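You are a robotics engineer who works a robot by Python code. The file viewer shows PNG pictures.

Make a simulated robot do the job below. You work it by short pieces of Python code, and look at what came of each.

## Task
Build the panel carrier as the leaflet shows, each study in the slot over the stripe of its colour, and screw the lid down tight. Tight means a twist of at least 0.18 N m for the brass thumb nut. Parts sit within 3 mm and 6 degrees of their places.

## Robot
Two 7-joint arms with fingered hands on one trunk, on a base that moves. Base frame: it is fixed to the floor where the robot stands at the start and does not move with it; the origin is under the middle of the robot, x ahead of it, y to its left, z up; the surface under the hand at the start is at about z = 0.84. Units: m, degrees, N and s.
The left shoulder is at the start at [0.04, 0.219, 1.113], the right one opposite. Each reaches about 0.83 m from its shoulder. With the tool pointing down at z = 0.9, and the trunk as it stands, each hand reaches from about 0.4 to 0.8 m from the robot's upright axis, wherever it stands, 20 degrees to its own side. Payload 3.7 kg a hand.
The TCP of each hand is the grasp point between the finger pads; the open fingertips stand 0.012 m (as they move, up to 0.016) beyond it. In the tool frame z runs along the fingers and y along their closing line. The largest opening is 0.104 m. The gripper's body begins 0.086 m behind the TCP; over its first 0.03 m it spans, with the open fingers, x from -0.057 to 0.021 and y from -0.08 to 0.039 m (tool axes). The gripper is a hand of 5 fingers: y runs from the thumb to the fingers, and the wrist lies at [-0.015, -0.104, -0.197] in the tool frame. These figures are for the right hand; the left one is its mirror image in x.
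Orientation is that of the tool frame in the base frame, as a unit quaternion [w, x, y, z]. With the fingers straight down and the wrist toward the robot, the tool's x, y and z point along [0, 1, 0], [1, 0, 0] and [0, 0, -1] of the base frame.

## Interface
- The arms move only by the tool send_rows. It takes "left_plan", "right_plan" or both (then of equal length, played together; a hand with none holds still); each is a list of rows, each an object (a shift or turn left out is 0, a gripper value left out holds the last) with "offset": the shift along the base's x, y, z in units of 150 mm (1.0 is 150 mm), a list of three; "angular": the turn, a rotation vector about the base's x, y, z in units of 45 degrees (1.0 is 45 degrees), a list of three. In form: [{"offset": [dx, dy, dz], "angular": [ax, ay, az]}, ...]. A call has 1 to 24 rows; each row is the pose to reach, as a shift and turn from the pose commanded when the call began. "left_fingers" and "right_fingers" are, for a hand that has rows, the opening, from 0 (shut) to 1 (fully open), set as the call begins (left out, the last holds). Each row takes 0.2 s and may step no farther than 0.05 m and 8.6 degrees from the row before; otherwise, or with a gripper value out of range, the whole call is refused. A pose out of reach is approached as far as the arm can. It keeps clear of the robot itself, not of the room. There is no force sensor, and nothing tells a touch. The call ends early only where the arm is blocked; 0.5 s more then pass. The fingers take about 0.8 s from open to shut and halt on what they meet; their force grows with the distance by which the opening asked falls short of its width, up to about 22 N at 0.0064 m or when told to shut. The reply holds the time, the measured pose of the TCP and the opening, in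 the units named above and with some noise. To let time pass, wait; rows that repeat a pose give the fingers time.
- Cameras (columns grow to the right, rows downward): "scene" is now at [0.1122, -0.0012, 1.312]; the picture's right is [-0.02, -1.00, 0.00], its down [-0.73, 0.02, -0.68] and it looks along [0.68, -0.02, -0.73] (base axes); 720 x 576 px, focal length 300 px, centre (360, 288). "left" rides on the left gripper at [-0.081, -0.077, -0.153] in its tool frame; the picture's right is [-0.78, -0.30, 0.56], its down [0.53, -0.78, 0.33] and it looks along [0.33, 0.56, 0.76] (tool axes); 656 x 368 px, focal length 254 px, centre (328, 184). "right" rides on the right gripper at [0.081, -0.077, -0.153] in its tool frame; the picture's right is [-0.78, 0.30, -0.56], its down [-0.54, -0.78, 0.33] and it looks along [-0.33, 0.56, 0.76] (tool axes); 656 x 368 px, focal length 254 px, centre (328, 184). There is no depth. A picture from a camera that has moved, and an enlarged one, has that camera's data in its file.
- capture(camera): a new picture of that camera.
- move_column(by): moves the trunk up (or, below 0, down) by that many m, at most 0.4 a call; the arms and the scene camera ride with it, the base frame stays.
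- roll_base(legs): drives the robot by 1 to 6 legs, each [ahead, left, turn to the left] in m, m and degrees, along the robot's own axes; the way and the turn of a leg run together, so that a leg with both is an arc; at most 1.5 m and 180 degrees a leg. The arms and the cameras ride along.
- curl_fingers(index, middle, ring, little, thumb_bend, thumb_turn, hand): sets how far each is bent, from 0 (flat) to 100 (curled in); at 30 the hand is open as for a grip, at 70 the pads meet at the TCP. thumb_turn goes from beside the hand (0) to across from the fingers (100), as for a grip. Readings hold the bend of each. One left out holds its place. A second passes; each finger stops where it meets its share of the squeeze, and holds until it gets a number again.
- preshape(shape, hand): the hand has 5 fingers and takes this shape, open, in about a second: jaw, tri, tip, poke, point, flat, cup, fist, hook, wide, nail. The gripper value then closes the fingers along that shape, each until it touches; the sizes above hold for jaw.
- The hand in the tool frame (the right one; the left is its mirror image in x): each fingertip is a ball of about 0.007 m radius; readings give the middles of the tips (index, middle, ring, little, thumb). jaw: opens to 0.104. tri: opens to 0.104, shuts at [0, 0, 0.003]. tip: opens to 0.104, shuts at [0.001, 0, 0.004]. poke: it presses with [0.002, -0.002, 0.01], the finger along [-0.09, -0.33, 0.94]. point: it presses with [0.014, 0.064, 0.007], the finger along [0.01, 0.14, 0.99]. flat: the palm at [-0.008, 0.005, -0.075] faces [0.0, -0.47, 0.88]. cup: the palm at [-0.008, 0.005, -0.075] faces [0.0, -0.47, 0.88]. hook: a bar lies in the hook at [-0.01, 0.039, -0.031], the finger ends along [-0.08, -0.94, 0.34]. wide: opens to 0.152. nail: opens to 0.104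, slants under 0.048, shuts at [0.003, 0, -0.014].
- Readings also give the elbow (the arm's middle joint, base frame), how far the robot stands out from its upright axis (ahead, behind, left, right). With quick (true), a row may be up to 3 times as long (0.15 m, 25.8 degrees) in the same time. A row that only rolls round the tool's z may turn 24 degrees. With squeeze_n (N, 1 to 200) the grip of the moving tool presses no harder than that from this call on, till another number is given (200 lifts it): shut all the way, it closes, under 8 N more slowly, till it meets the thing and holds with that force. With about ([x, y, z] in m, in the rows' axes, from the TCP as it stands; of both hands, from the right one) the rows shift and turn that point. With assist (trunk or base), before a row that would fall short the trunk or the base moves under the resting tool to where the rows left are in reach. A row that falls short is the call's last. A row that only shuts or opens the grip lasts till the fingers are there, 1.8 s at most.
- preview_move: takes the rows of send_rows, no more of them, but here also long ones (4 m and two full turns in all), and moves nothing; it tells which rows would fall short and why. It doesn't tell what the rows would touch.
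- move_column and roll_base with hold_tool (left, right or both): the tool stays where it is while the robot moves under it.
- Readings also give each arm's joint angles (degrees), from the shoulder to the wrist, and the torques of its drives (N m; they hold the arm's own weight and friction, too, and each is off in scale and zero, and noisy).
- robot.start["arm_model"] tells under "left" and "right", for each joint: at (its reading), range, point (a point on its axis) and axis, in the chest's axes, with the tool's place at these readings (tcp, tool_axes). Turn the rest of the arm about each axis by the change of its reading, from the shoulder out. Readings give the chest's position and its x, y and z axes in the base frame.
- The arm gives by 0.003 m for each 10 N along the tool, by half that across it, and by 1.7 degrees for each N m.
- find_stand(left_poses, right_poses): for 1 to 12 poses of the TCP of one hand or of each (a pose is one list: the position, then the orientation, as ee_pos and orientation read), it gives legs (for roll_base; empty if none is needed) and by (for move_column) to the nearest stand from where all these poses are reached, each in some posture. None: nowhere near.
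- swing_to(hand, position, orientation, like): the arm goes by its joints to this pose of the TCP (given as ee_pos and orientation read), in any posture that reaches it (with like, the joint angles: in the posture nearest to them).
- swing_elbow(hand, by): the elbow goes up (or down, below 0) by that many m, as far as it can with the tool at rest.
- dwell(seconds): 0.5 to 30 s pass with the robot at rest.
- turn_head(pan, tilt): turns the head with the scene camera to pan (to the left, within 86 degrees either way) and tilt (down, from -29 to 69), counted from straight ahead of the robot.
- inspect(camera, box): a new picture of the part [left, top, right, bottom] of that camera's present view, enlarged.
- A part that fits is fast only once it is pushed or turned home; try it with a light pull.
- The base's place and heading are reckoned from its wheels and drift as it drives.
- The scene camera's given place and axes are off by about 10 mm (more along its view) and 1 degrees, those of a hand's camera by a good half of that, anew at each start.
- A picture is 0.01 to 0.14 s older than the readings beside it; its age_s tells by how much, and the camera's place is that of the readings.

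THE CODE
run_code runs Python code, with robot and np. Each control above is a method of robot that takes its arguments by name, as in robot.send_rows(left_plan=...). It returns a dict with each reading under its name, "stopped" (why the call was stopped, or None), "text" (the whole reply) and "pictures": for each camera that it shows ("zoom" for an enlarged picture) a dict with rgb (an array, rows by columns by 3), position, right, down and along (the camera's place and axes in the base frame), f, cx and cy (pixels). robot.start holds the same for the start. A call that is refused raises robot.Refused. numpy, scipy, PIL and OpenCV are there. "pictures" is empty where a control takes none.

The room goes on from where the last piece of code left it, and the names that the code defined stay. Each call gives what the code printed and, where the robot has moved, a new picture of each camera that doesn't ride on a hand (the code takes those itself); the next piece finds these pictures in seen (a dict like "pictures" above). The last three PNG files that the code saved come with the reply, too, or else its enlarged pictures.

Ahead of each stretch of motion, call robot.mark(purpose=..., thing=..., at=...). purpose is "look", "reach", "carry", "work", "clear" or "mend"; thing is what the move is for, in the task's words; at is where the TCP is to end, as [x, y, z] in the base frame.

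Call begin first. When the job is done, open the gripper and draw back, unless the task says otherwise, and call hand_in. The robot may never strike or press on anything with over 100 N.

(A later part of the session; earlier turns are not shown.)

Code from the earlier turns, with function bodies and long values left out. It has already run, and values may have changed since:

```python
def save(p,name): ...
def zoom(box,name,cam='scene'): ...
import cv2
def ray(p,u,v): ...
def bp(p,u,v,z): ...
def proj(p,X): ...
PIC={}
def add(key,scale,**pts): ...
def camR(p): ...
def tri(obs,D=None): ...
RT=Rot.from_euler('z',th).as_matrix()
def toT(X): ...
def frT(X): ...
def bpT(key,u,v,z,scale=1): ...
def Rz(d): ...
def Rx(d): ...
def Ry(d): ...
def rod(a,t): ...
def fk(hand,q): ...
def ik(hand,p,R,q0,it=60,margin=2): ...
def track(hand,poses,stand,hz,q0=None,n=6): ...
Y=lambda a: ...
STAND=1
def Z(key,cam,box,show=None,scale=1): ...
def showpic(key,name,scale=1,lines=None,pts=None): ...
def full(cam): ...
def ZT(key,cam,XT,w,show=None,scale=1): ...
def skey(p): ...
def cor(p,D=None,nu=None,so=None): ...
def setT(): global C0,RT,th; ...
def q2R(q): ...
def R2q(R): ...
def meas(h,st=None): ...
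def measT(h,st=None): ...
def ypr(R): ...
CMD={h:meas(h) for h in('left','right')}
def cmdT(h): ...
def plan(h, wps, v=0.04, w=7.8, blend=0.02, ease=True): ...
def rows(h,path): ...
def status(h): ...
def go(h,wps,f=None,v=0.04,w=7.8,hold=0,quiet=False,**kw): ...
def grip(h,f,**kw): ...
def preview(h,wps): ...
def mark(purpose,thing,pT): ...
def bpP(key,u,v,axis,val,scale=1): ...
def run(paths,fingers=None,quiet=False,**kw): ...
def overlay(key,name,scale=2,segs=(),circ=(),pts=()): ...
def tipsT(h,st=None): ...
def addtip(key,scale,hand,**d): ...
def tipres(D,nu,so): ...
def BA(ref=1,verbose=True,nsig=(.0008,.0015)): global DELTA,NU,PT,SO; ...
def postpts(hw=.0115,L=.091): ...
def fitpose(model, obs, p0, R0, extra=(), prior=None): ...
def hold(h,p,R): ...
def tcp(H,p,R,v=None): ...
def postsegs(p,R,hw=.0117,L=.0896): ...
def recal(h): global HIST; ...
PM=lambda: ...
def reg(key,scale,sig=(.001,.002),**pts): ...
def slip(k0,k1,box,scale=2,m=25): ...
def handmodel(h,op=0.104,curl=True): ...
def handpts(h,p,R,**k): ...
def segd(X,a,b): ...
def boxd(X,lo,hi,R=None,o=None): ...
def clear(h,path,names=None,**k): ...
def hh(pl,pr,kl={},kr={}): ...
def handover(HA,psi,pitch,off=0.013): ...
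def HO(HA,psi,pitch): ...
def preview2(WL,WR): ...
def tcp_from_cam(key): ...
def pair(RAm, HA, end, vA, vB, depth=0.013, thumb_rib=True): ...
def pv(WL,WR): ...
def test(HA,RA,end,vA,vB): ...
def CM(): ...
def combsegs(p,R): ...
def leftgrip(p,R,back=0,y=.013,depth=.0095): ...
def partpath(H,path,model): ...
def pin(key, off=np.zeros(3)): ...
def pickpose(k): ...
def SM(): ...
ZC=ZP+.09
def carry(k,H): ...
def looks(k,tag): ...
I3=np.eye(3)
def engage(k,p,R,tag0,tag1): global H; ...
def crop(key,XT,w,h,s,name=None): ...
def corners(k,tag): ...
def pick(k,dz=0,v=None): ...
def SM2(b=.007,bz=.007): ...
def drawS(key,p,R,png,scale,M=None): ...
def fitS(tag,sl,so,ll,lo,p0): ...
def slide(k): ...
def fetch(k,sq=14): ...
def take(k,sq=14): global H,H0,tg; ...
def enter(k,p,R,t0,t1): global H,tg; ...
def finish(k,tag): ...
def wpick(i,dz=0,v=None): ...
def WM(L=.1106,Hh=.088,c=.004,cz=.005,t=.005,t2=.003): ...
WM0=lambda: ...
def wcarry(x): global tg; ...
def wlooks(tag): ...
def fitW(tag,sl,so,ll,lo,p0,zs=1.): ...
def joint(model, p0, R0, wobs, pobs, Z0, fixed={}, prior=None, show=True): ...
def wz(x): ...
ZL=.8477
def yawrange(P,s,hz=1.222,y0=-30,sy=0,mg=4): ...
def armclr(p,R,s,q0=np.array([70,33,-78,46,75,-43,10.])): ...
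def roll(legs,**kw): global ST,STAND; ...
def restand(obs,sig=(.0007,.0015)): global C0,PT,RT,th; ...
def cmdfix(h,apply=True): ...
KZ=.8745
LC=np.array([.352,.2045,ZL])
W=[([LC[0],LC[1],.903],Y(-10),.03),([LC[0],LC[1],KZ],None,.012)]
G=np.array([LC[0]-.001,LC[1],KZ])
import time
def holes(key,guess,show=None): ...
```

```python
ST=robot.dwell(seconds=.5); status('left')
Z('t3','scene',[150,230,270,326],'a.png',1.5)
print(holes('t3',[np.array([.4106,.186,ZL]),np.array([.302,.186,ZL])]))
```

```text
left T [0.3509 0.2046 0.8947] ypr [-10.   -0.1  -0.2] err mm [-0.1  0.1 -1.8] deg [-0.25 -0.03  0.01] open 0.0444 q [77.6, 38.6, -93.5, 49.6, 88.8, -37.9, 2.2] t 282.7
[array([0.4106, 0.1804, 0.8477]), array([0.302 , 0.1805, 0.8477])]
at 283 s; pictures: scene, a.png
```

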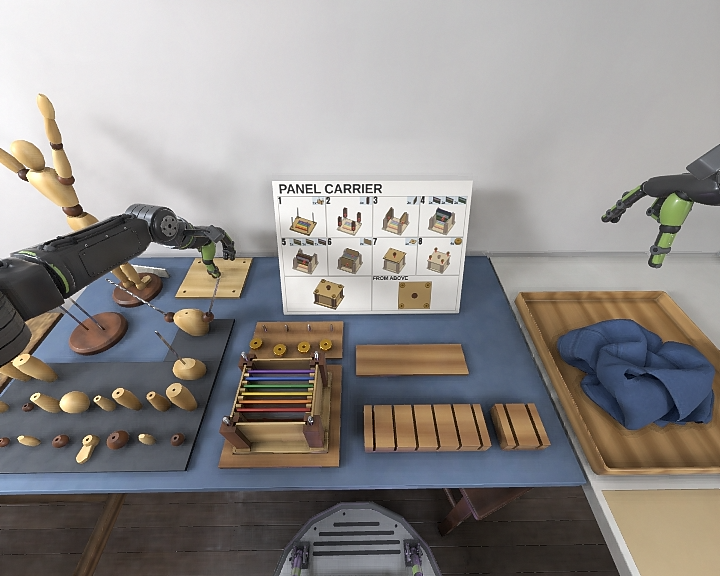

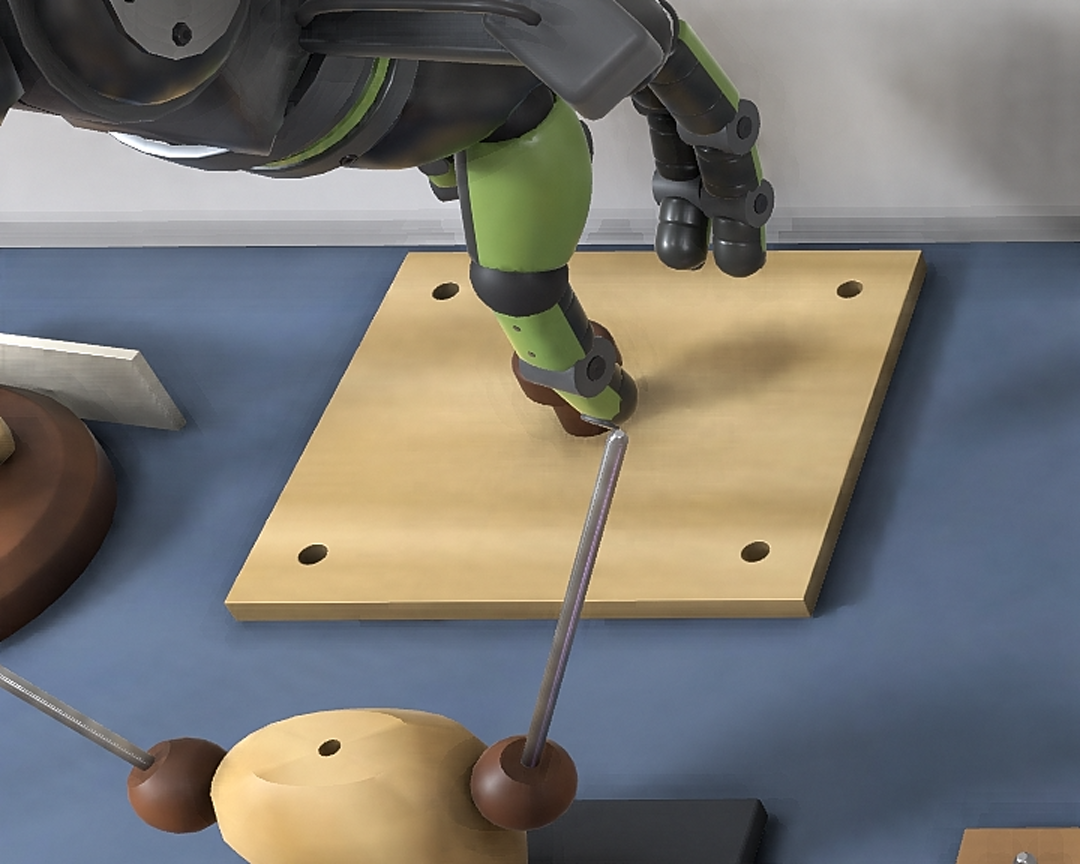

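```python
LC=np.array([.356,.2418,ZL]); G=np.array([LC[0]-.001,LC[1],KZ])
for yw in(0,-5,-10): print(yw,armclr(G,Y(yw),.119)); clear('left',[(frT(G),RT@Y(yw))],names=['mrod','leaf','mann'],op=.047)
t=pv([(G+[0,0,.022],Y(0)),(G,None),(G+[-.015,-.03,.205],None)],None); print(t)
if t.startswith('every'):
    mark('reach','lid',G); go('left',[(G+[0,0,.022],Y(0),.02)],w=5)
    Z('ll2','left',[190,110,490,278],None,2); ZT('sl3','scene',[LC[0],LC[1],.88],90,'b.png',1.5)
    pin('ll2'); overlay('ll2','a.png',2,circ=[(t,.007) for t in tipsT('left')],pts=[LC+[0,0,.0275]]+[LC+[sx*.0545,sy*.0622,0] for sx in(1,-1) for sy in(1,-1)])
```

```text
0 (np.float64(0.0), array([ 70.,  36., -77.,  42.,  74., -42.,   8.]), array([-0.036,  0.263,  1.135]), array([0.25 , 0.257, 1.072]), np.float64(0.15), np.float64(0.101))
{'mrod': (63, 0), 'leaf': (103, 0), 'mann': (61, 0)} of 1
-5 (np.float64(0.0), array([ 69.,  36., -75.,  40.,  79., -42.,  -3.]), array([-0.035,  0.261,  1.133]), array([0.252, 0.266, 1.072]), np.float64(0.156), np.float64(0.096))
{'mrod': (60, 0), 'leaf': (112, 0), 'mann': (60, 0)} of 1
-10 (np.float64(0.0), array([ 69.,  35., -73.,  36.,  85., -43., -14.]), array([-0.032,  0.256,  1.131]), array([0.255, 0.275, 1.072]), np.float64(0.161), np.float64(0.092))
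{'mrod': (59, 0), 'leaf': (121, 0), 'mann': (61, 0)} of 1
every row is in reach
left T [0.3528 0.2423 0.896 ] ypr [ 0.1  0.  -0.3] err mm [-2.2  0.5 -0.5] deg [-0.32  0.04  0.11] open 0.0444 q [78.2, 39.3, -94.9, 47.2, 84.1, -38.3, 12.8] t 284.5
pin [ 1.1 -0.9  0.9  4.  -5.7  3.8]
at 285 s; pictures: scene, b.png, a.png
```

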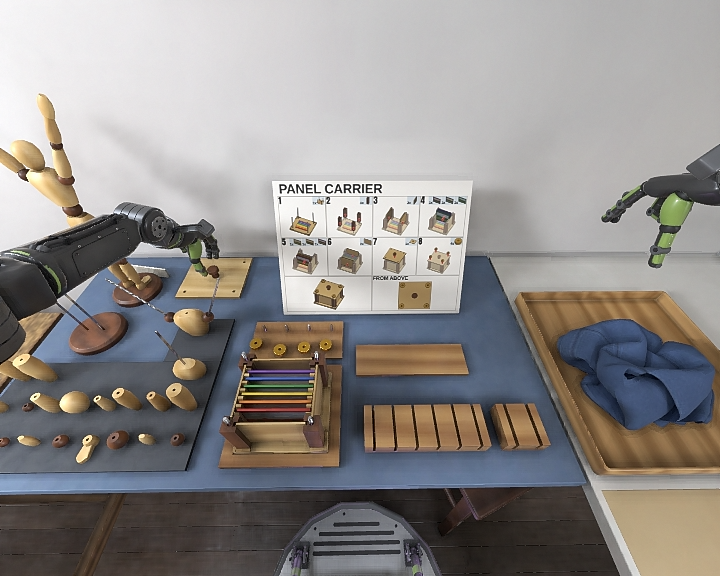

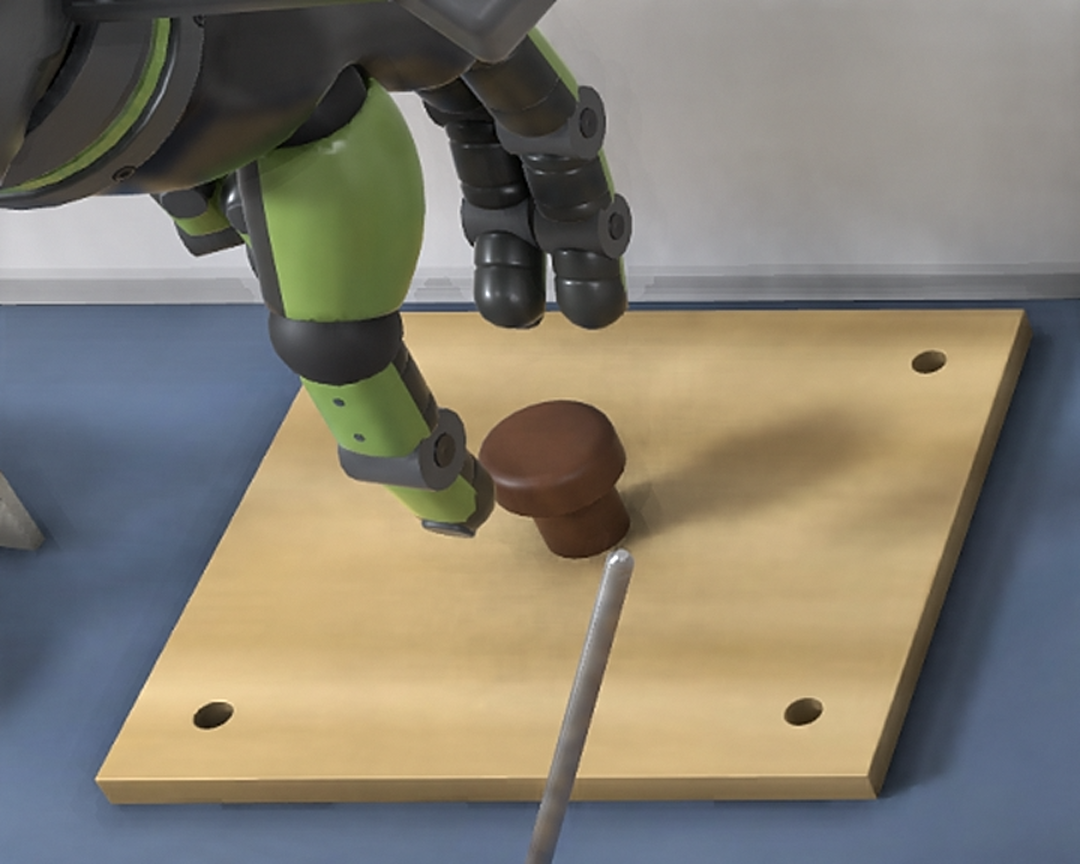

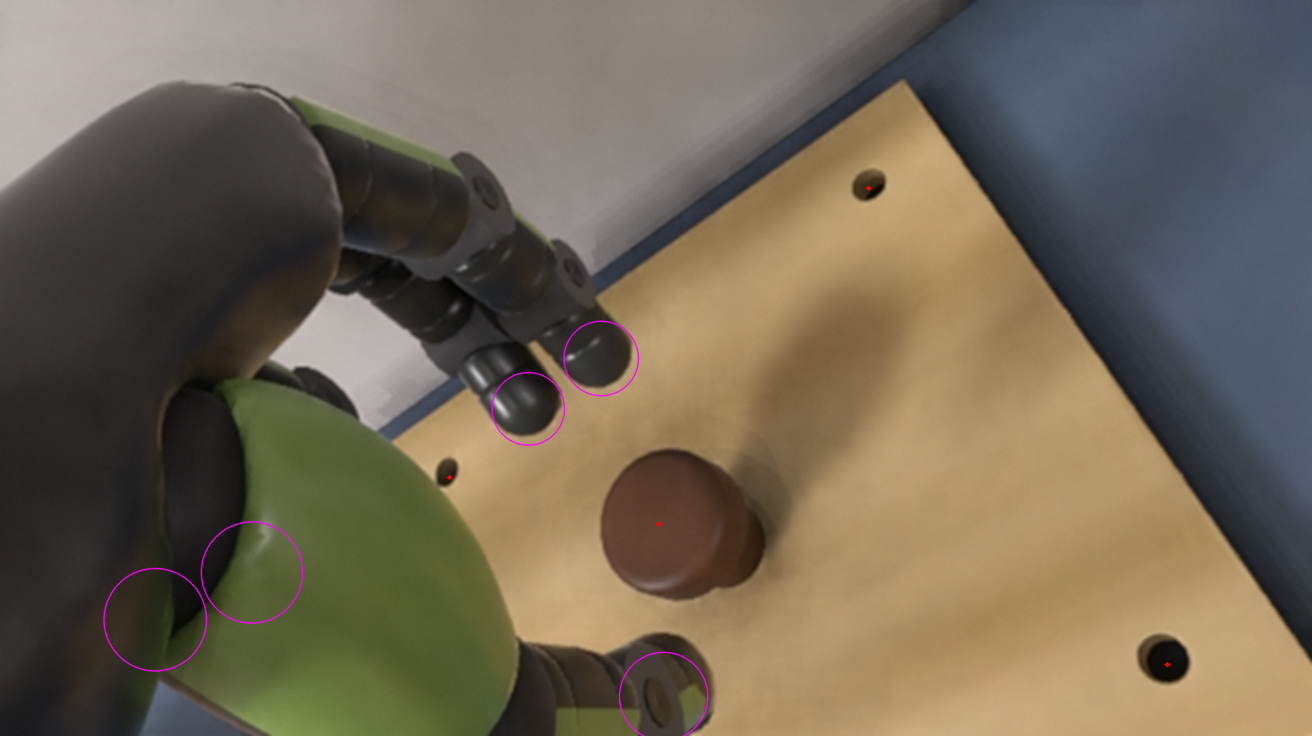

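```python
LC=np.array([.357,.242,ZL]); G=np.array([LC[0]-.001,LC[1],.8732])
go('left',[(G,Y(0),.01)])
run({'left':[CMD['left']]*3},{'left':.225},squeeze_n=200); print(ST['left_fingertips'])
Z('ll3','left',[190,110,490,278],'a.png',2); ZT('sl4','scene',[LC[0],LC[1],.88],90,'b.png',1.5)
```

```text
left T [0.3551 0.2416 0.8727] ypr [-0.1  0.  -0.3] err mm [-0.9 -0.4 -0.5] deg [-0.32  0.04 -0.05] open 0.0444 q [76.8, 37.2, -97.0, 43.4, 87.5, -35.5, 10.4] t 285.7
left T [0.3552 0.2418 0.8731] ypr [ 0.1  0.  -0.3] err mm [-0.8 -0.2 -0.1] deg [-0.32  0.04  0.11] open 0.0225 q [76.9, 37.2, -97.0, 43.5, 87.4, -35.5, 10.5] t 287.4
[[-0.0088, 0.0181, 0.0041], [0.0088, 0.0181, 0.0046], [0.0259, -0.0074, -0.06], [0.0356, -0.0078, -0.0657], [0.0, -0.019, 0.0028]]
at 287 s; pictures: scene, a.png, b.png
```

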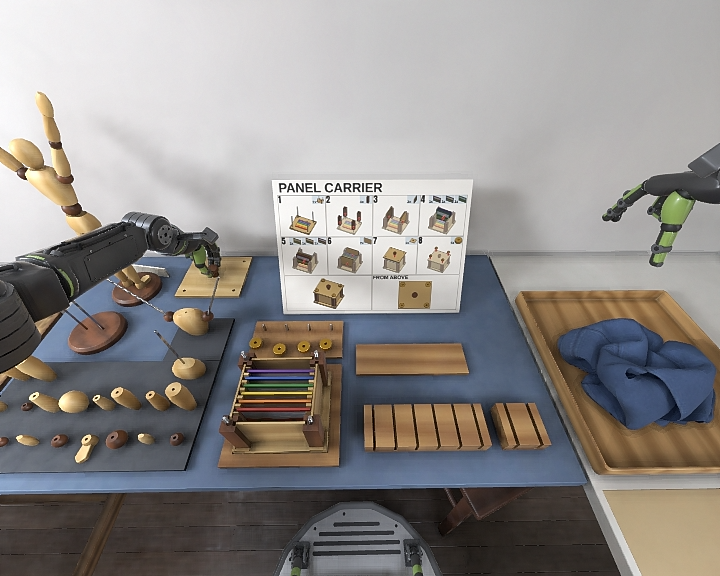

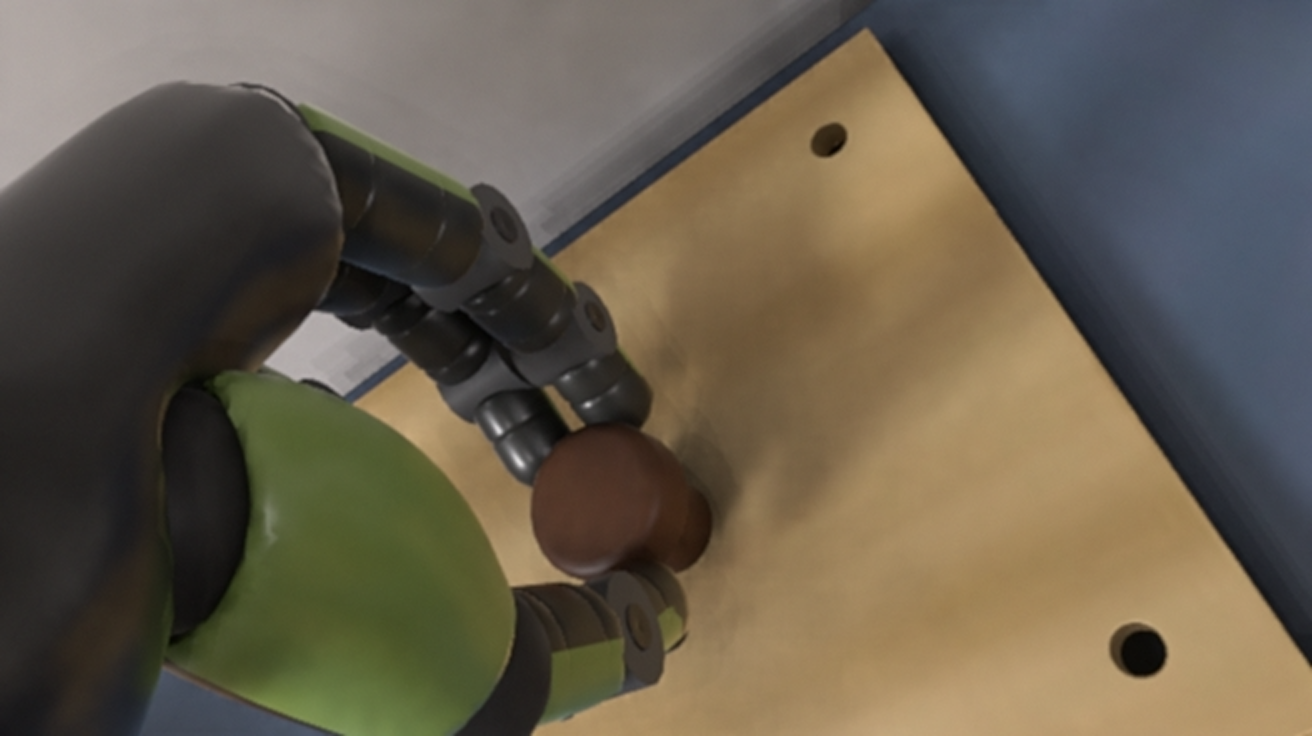

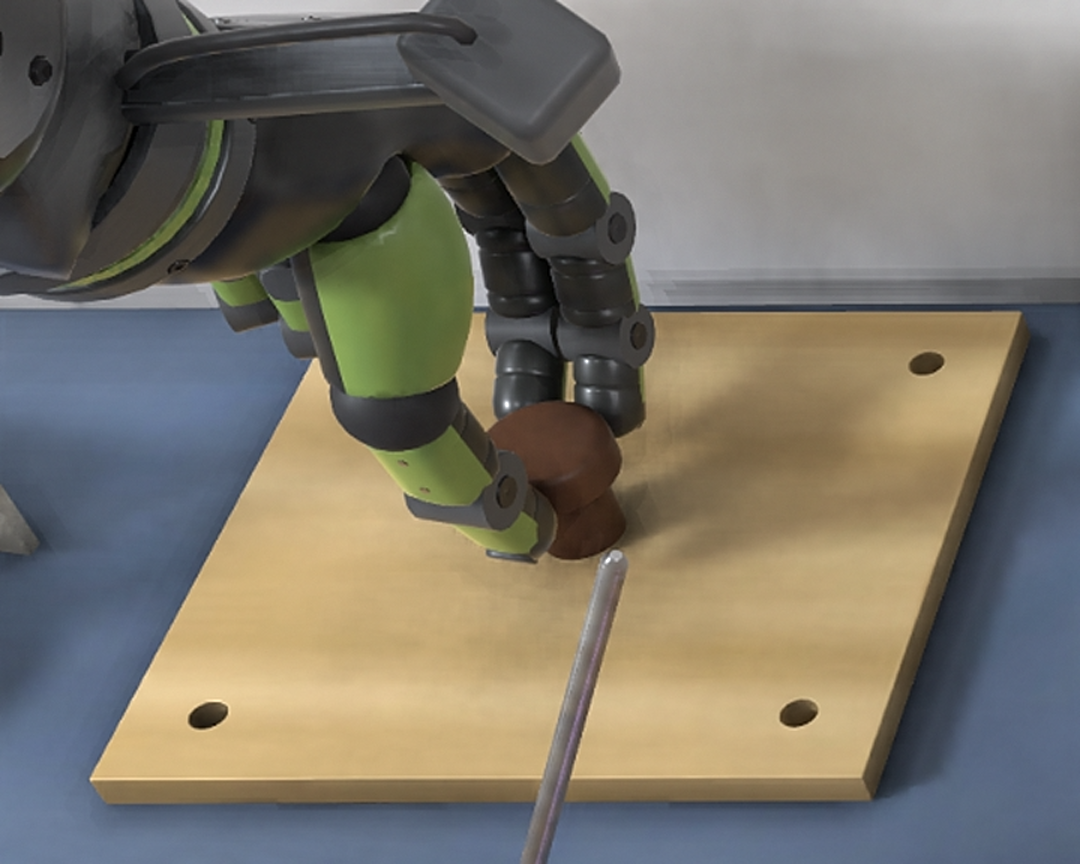

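```python
H=hold('left',LC,I3)
mark('carry','lid',tcp(H,[0,0,ZC+.007],I3)[0])
c,_=cmdT('left')
go('left',[(c+[-.001,0,.015],None,.008),(c+[-.012,-.01,.07],None,.025),(c+[-.03,-.06,.207],None,.035)])
print(ST['left_fingertips'])
Z('ll4','left',[190,110,490,278],'a.png',2); ZT('sl5','scene',[.3,.17,1.02],150,'b.png',1.5)
```

```text
left T [0.3249 0.1824 1.0792] ypr [ 0.2 -0.1 -0.3] err mm [-1.1  0.4 -1. ] deg [-0.34 -0.12  0.2 ] open 0.0225 q [100.5, 45.5, -97.5, 71.1, 79.5, -59.1, 30.1] t 290.0
[[-0.0088, 0.0181, 0.0041], [0.0088, 0.019, 0.0035], [0.0253, -0.0075, -0.0548], [0.0363, -0.0075, -0.0622], [0.0002, -0.0208, 0.0029]]
at 290 s; pictures: scene, a.png, b.png
```

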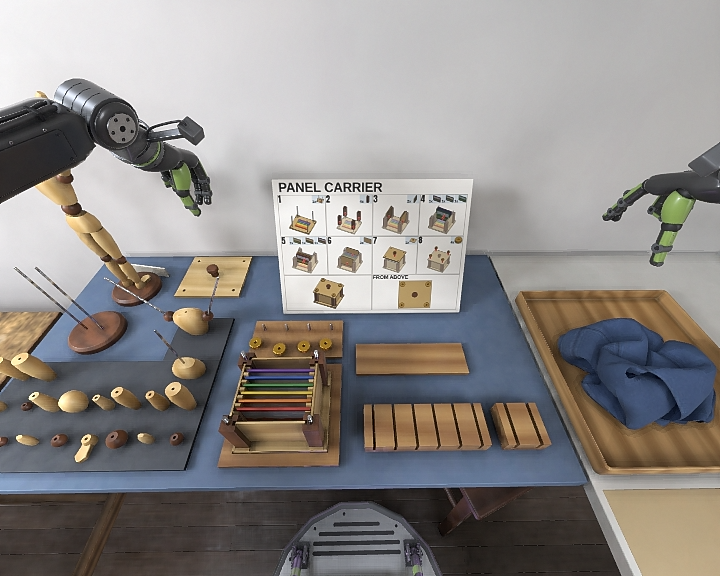

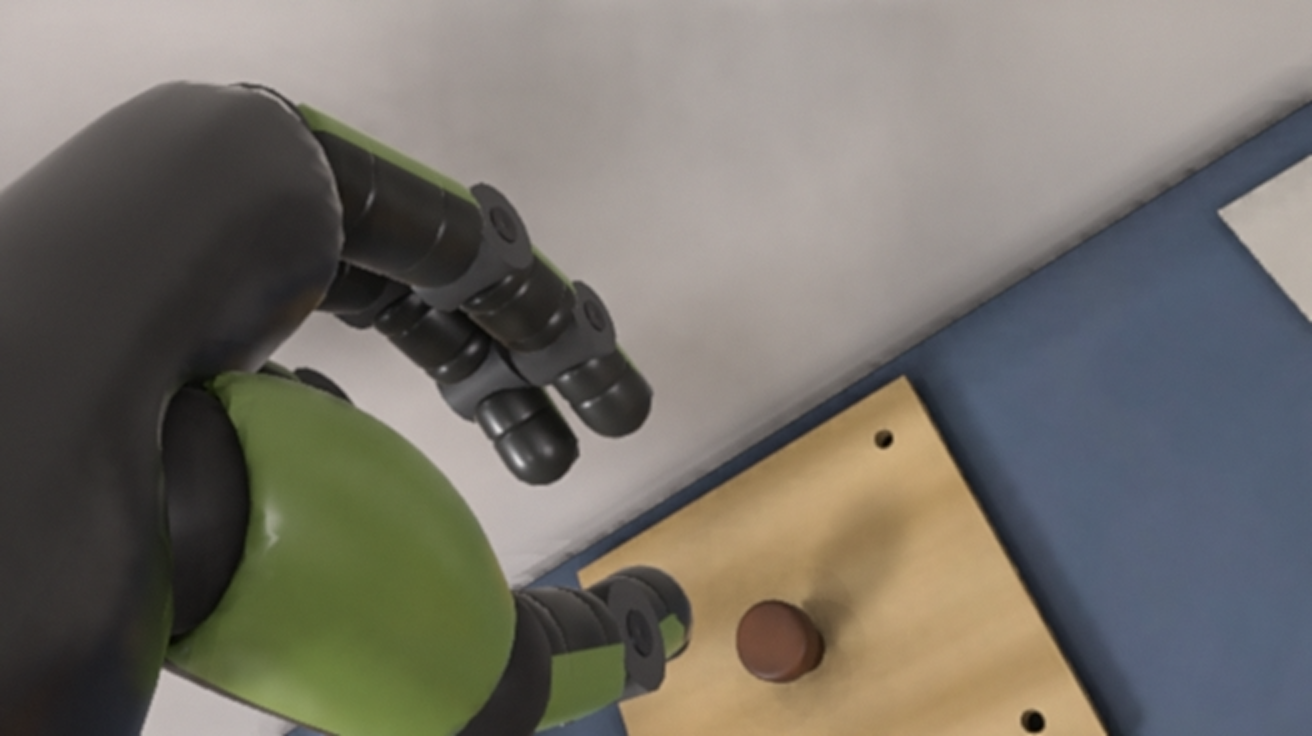

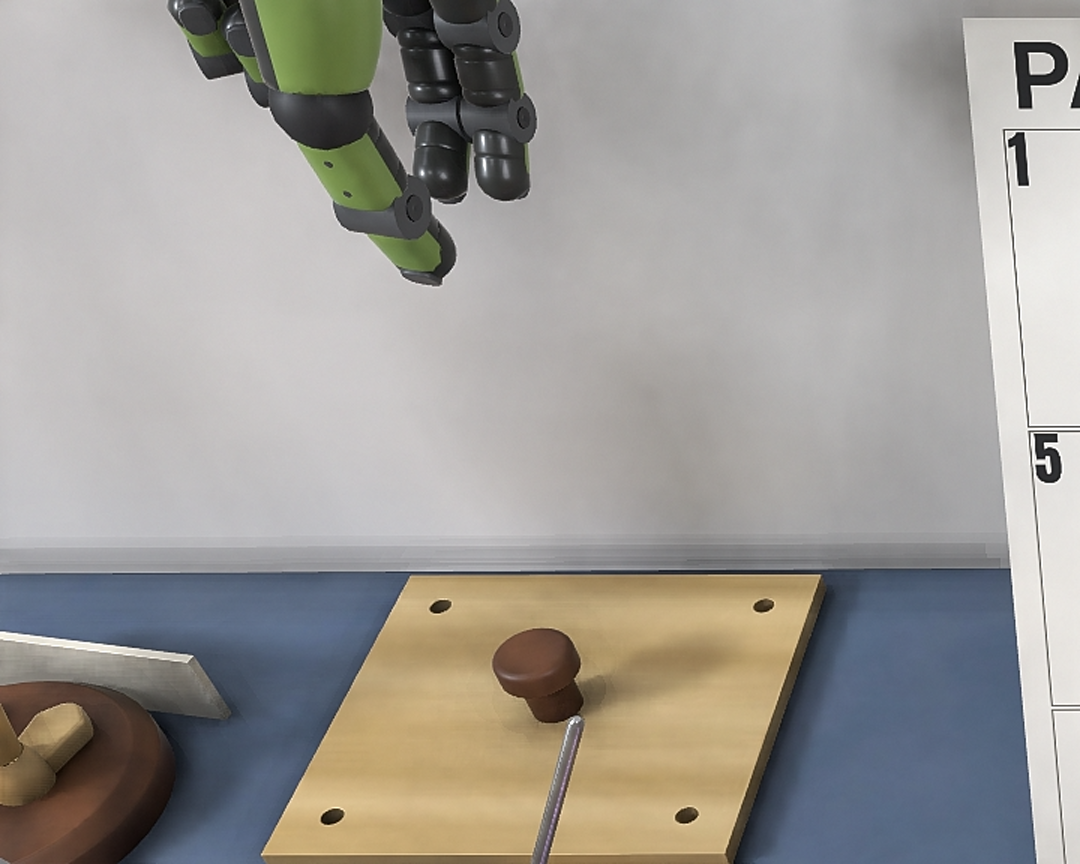

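```python
pin('ll4'); print([bpT('ll4',*uv,ZL,2).round(4) for uv in[(883,439),(1032,720)]], np.round(holes('sl5',[LC+[.0545,-.0622,0],LC+[-.0545,-.0622,0]]),4))
mark('mend','lid',G)
go('left',[(G+[-.004,-.004,.05],None,.04),(G+[0,0,.022],None,.025)],f=.40)
Z('ll2','left',[190,110,490,278],None,2); pin('ll2')
hh_=holes('ll2',[LC+[.0545,-.0622,0],LC+[-.0545,-.0622,0]]); print(np.round(hh_,4))
overlay('ll2','a.png',2,pts=[LC+[0,0,.0275]]+[LC+[sx*.0545,sy*.0622,0] for sx in(1,-1) for sy in(1,-1)])
```

```text
pin [ 0.7 -0.2 -0.8  0.6 -0.3  4.8]
[array([0.4103, 0.1806, 0.8477]), array([0.3024, 0.1813, 0.8477])] [[0.4112 0.1805 0.8477]
 [0.3025 0.181  0.8477]]
left T [0.3566 0.2411 0.8936] ypr [ 0.1  0.  -0.3] err mm [ 0.6 -0.9 -1.6] deg [-0.32  0.04  0.11] open 0.0389 q [78.7, 38.5, -96.7, 45.9, 86.1, -37.3, 11.9] t 291.8
pin [-0.6  1.4 -1.4  0.9 -3.5  3. ]
[[0.4097 0.1798 0.8477]
 [0.3008 0.1806 0.8477]]
at 292 s; pictures: scene, a.png
```

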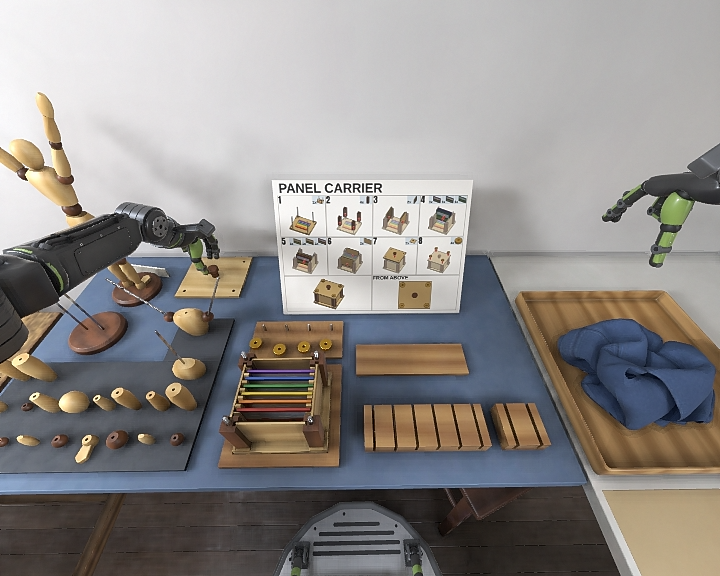

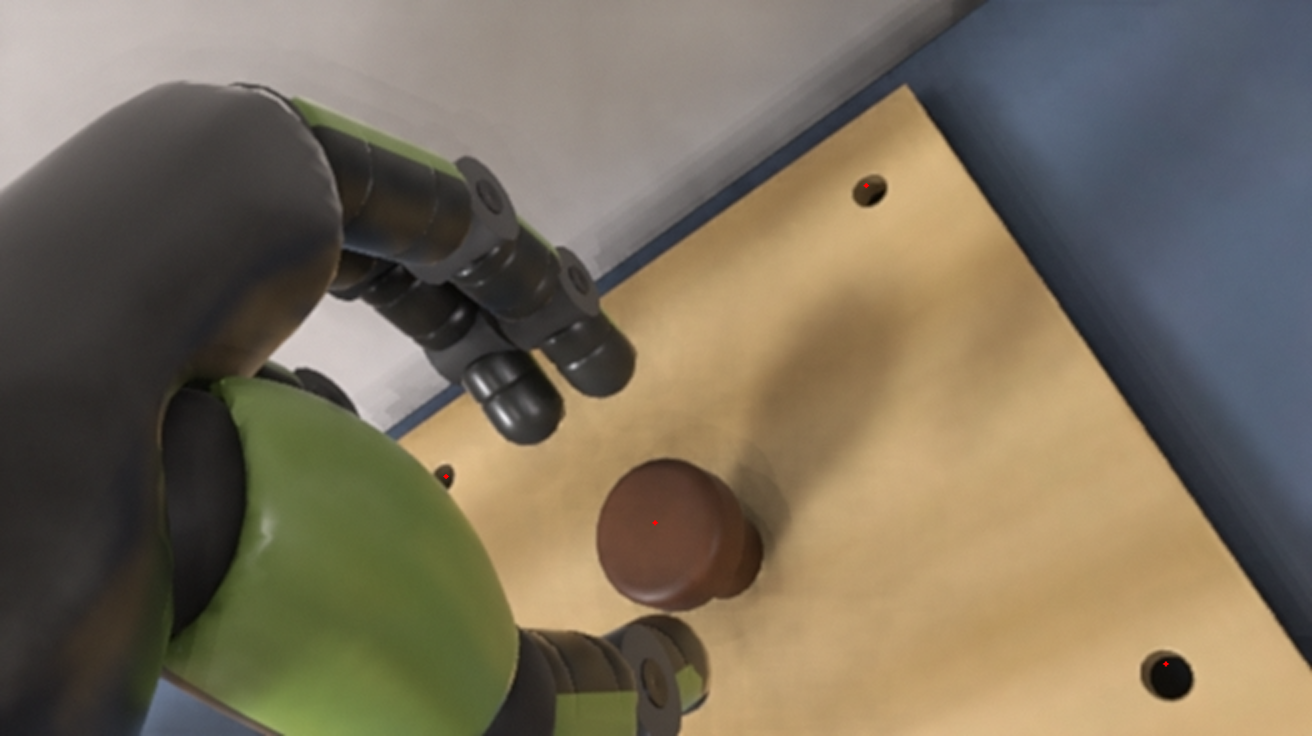

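```python
LC=np.array([.3557,.2426,ZL]); G=np.array([LC[0]-.0007,LC[1],.8735])
go('left',[(G,Y(0),.01)])
run({'left':[CMD['left']]*3},{'left':.16},squeeze_n=18); print(ST['left_fingertips'])
Z('ll3','left',[190,110,490,278],None,2)
H=hold('left',LC,I3); mark('carry','lid',tcp(H,[0,0,ZC+.007],I3)[0])
c,_=cmdT('left'); go('left',[(c+[-.001,0,.015],None,.008)]); print(ST['left_fingertips'])
Z('ll4','left',[190,110,490,278],'a.png',2); ZT('sl5','scene',[LC[0],LC[1],.88],90,'b.png',1.5)
slip('ll3','ll4',(1090,600,1190,700))
```

```text
left T [0.3549 0.2426 0.8718] ypr [ 0.2 -0.1 -0.3] err mm [-0.1  0.  -1.7] deg [-0.34 -0.12  0.2 ] open 0.0389 q [76.1, 37.3, -95.8, 43.4, 86.5, -35.3, 10.4] t 293.1
left T [0.3547 0.2429 0.8714] ypr [ 0.2 -0.1 -0.3] err mm [-0.3  0.3 -2.1] deg [-0.34 -0.12  0.2 ] open 0.0206 q [76.1, 37.3, -95.8, 43.4, 86.5, -35.3, 10.4] t 294.6
[[-0.0091, 0.0169, 0.0036], [0.0094, 0.0164, 0.0022], [0.0236, -0.0082, -0.0635], [0.0361, -0.0079, -0.068], [0.0002, -0.0177, 0.0024]]
left T [0.3523 0.2422 0.8876] ypr [ 0.2 -0.1 -0.3] err mm [-1.7 -0.4 -0.9] deg [-0.34 -0.12  0.2 ] open 0.0198 q [78.0, 39.1, -96.1, 46.9, 84.7, -36.9, 13.0] t 295.7
[[-0.009, 0.0176, 0.004], [0.0094, 0.0164, 0.0022], [0.025, -0.0042, -0.065], [0.0371, -0.0052, -0.0714], [0.0002, -0.0177, 0.0024]]
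slip px [ 1 -2] score 0.98
at 296 s; pictures: scene, a.png, b.png
```

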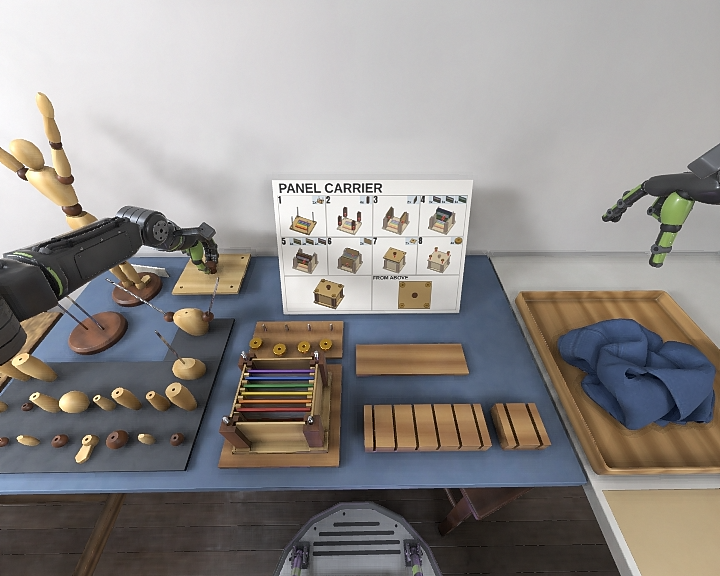

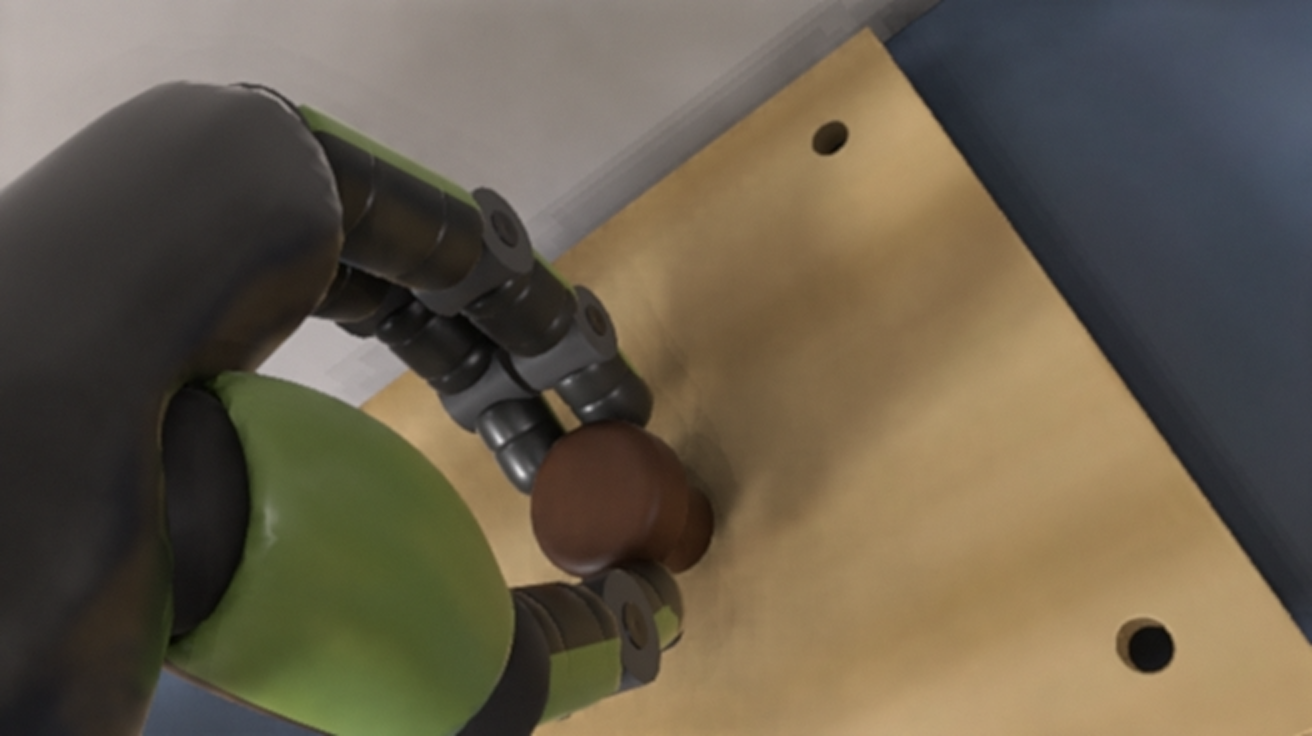

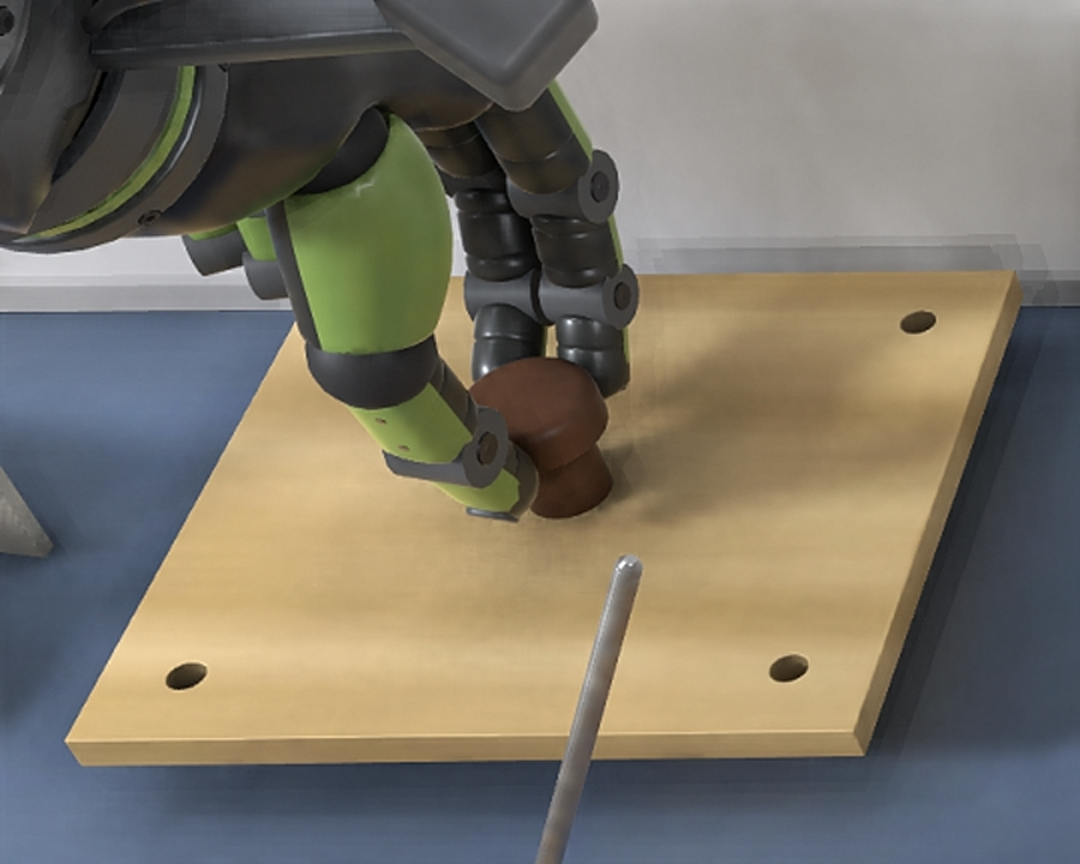

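```python
c,_=cmdT('left')
go('left',[(c+[-.01,-.01,.055],None,.025),(c+[-.03,-.06,.2],None,.035)])
Z('ll5','left',[190,110,490,278],'a.png',2); d,sc=slip('ll4','ll5',(1090,600,1190,700))
if d<8 and sc>.7:
    roll([[-.119,0,0]])
    Z('s22','scene',[220,250,400,394],'b.png',1.5)
```

```text
left T [0.3251 0.1803 1.0887] ypr [ 0.2 -0.1 -0.3] err mm [ 1.1 -2.3  0.2] deg [-0.34 -0.12  0.2 ] open 0.0197 q [101.2, 45.6, -97.2, 71.5, 79.7, -60.0, 30.2] t 298.1
slip px [-1  7] score 0.88
[ 0.2148  0.0268 15.5   ] [ 0.1038 -0.0035 15.3   ] None
left T [0.2054 0.1803 1.088 ] ypr [ 0.2 -0.1 -0.3] err mm [-4.6 -0.7 -0.5] deg [-0.34 -0.12  0.4 ] open 0.0197 q [101.1, 45.5, -97.2, 71.2, 79.8, -60.0, 30.0] t 299.9
right T [ 0.069  -0.5993  1.1022] ypr [-0.1  0.1 -0.1] err mm [-2.1  1.7  2.2] deg [-0.07  0.09  0.23] open 0.1004 q [126.6, 76.1, -120.6, 88.9, -89.5, 58.9, -167.4] t 299.9
at 300 s; pictures: scene, a.png, b.png
```

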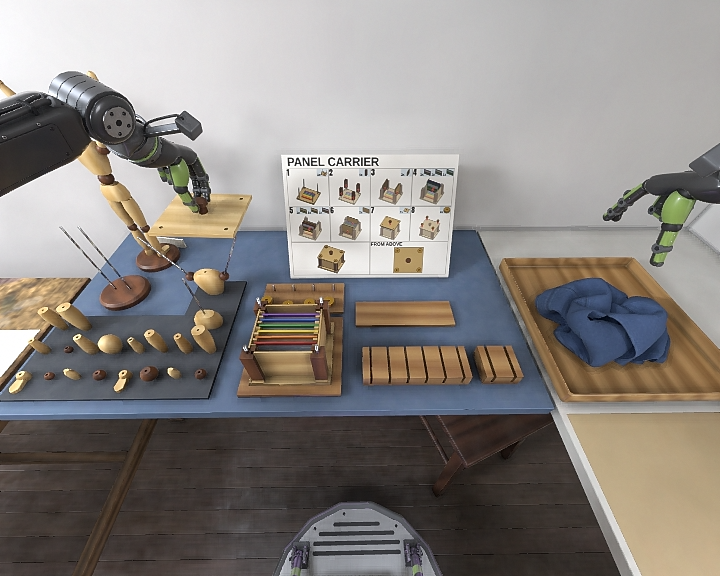

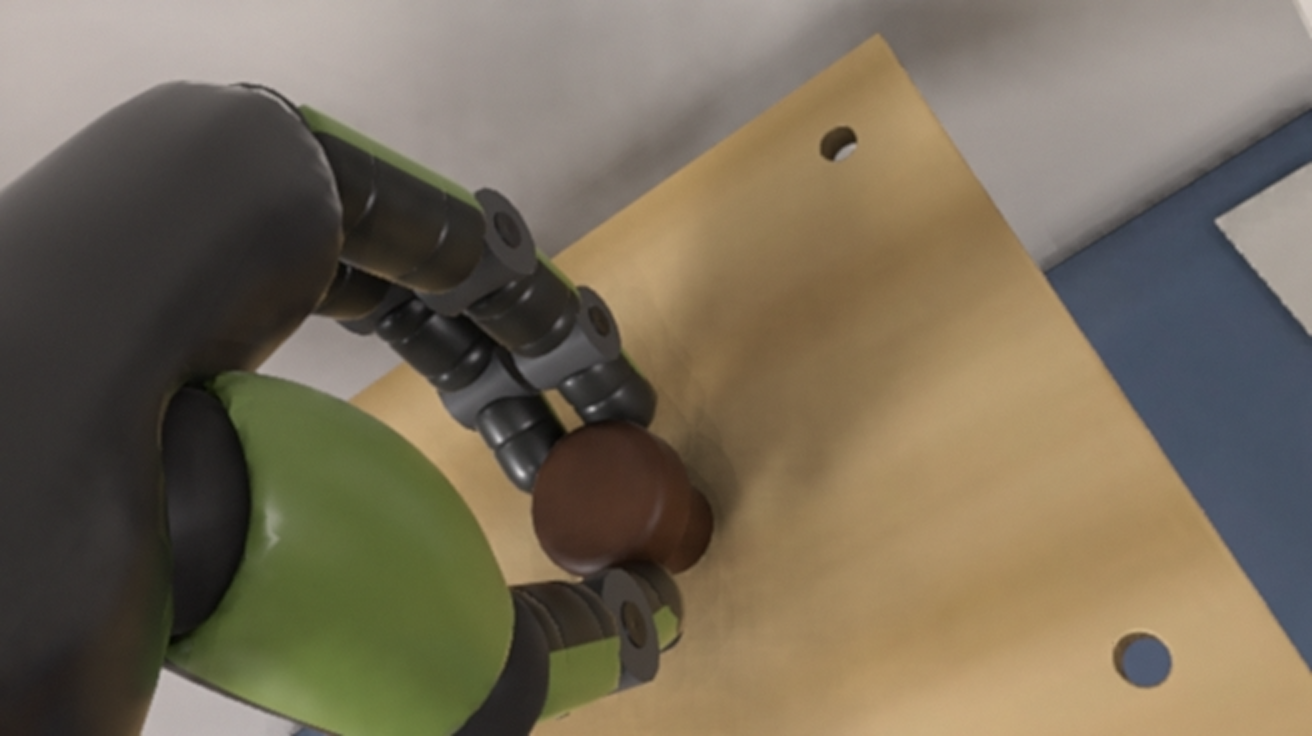

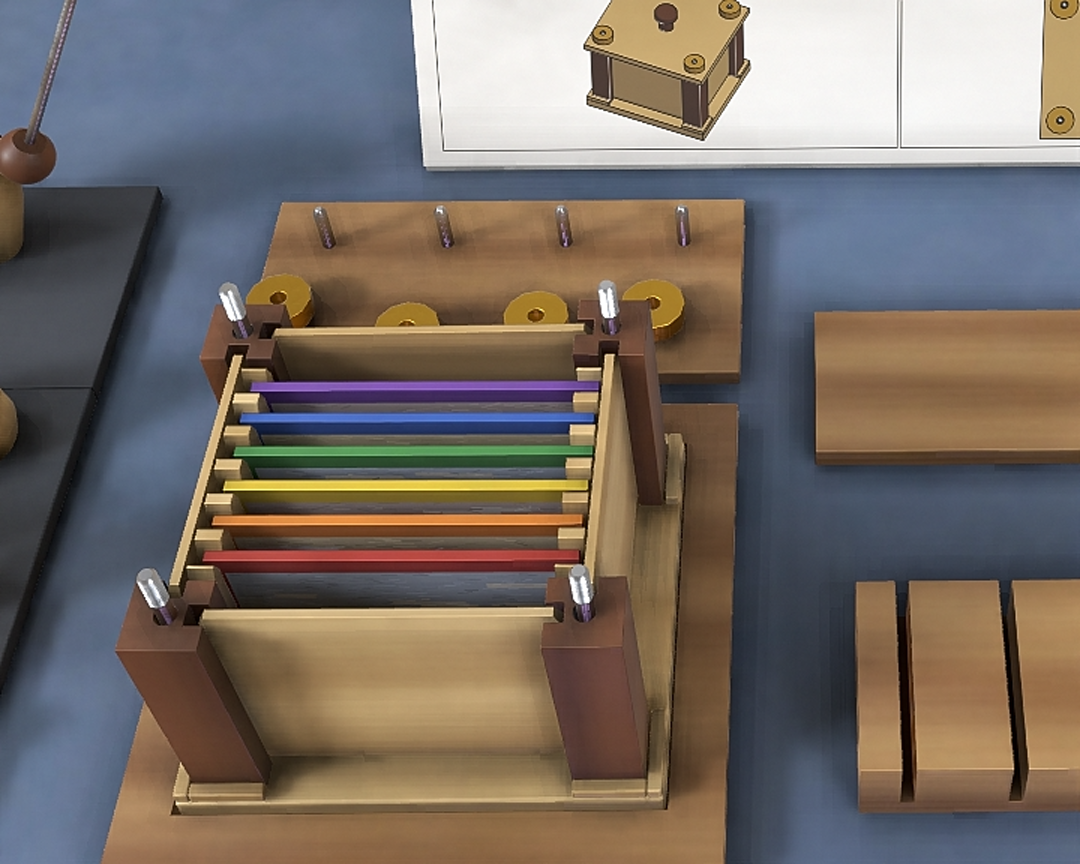

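```python
for h,e in(('left',[-.004,0,0]),('right',[-.003,.001,0])): CMD[h]=(CMD[h][0]+RT@np.array(e),Rz(.2)@CMD[h][1])
HIST=[]
restand({'s22':(1.5,dict(n1=(278,297),n3=(535,315),n4=(652,301),tBL=(228,289),tBR=(607,286),tFL=(146,575),tFR=(578,571)))})
status('left')
c,_=cmdT('left')
W=[([.08,.06,1.085],Y(0)),tcp(H,[0,0,1.01],I3),tcp(H,[0,0,.9668+.007+.006],I3,.015)]
print(pv(W+[tcp(H,[0,0,ZC+.007],I3)],None)); mark('carry','lid',tcp(H,[0,0,ZC+.007],I3)[0])
go('left',W); print(ST['left_fingertips'])
Z('ll6','left',[190,100,530,290],'a.png',2); ZT('sl6','scene',[0,0,.975],130,'b.png',1.5)
```

```text
stand offset mm,mrad [ 1.32  1.25 -1.  ] nu [-0.  -0.2 -0.2  0.1 -0.   0. ] res [-0.1  0.1  0.4 -0.4  0.4  0.9 -1.   0.2 -0.3 -0.1 -0.1 -0.4  0.6  0. ]
left T [0.2036 0.1796 1.088 ] ypr [ 0.3 -0.1 -0.3] err mm [-0.6 -0.7 -0.5] deg [-0.34 -0.12  0.2 ] open 0.0197 q [101.1, 45.5, -97.2, 71.2, 79.8, -60.0, 30.0] t 299.9
every row is in reach
left T [ 0.0002 -0.001   1.0044] ypr [ 0.3 -0.1 -0.2] err mm [ 0.9 -1.  -1.2] deg [-0.18 -0.14  0.25] open 0.0192 q [98.1, 44.1, -103.4, 126.5, 52.2, -77.2, 89.7] t 302.5
[[-0.009, 0.0168, 0.0043], [0.0087, 0.016, 0.0034], [0.025, -0.0042, -0.065], [0.0371, -0.0052, -0.0714], [0.0, -0.0178, 0.0029]]
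at 303 s; pictures: scene, a.png, b.png
```

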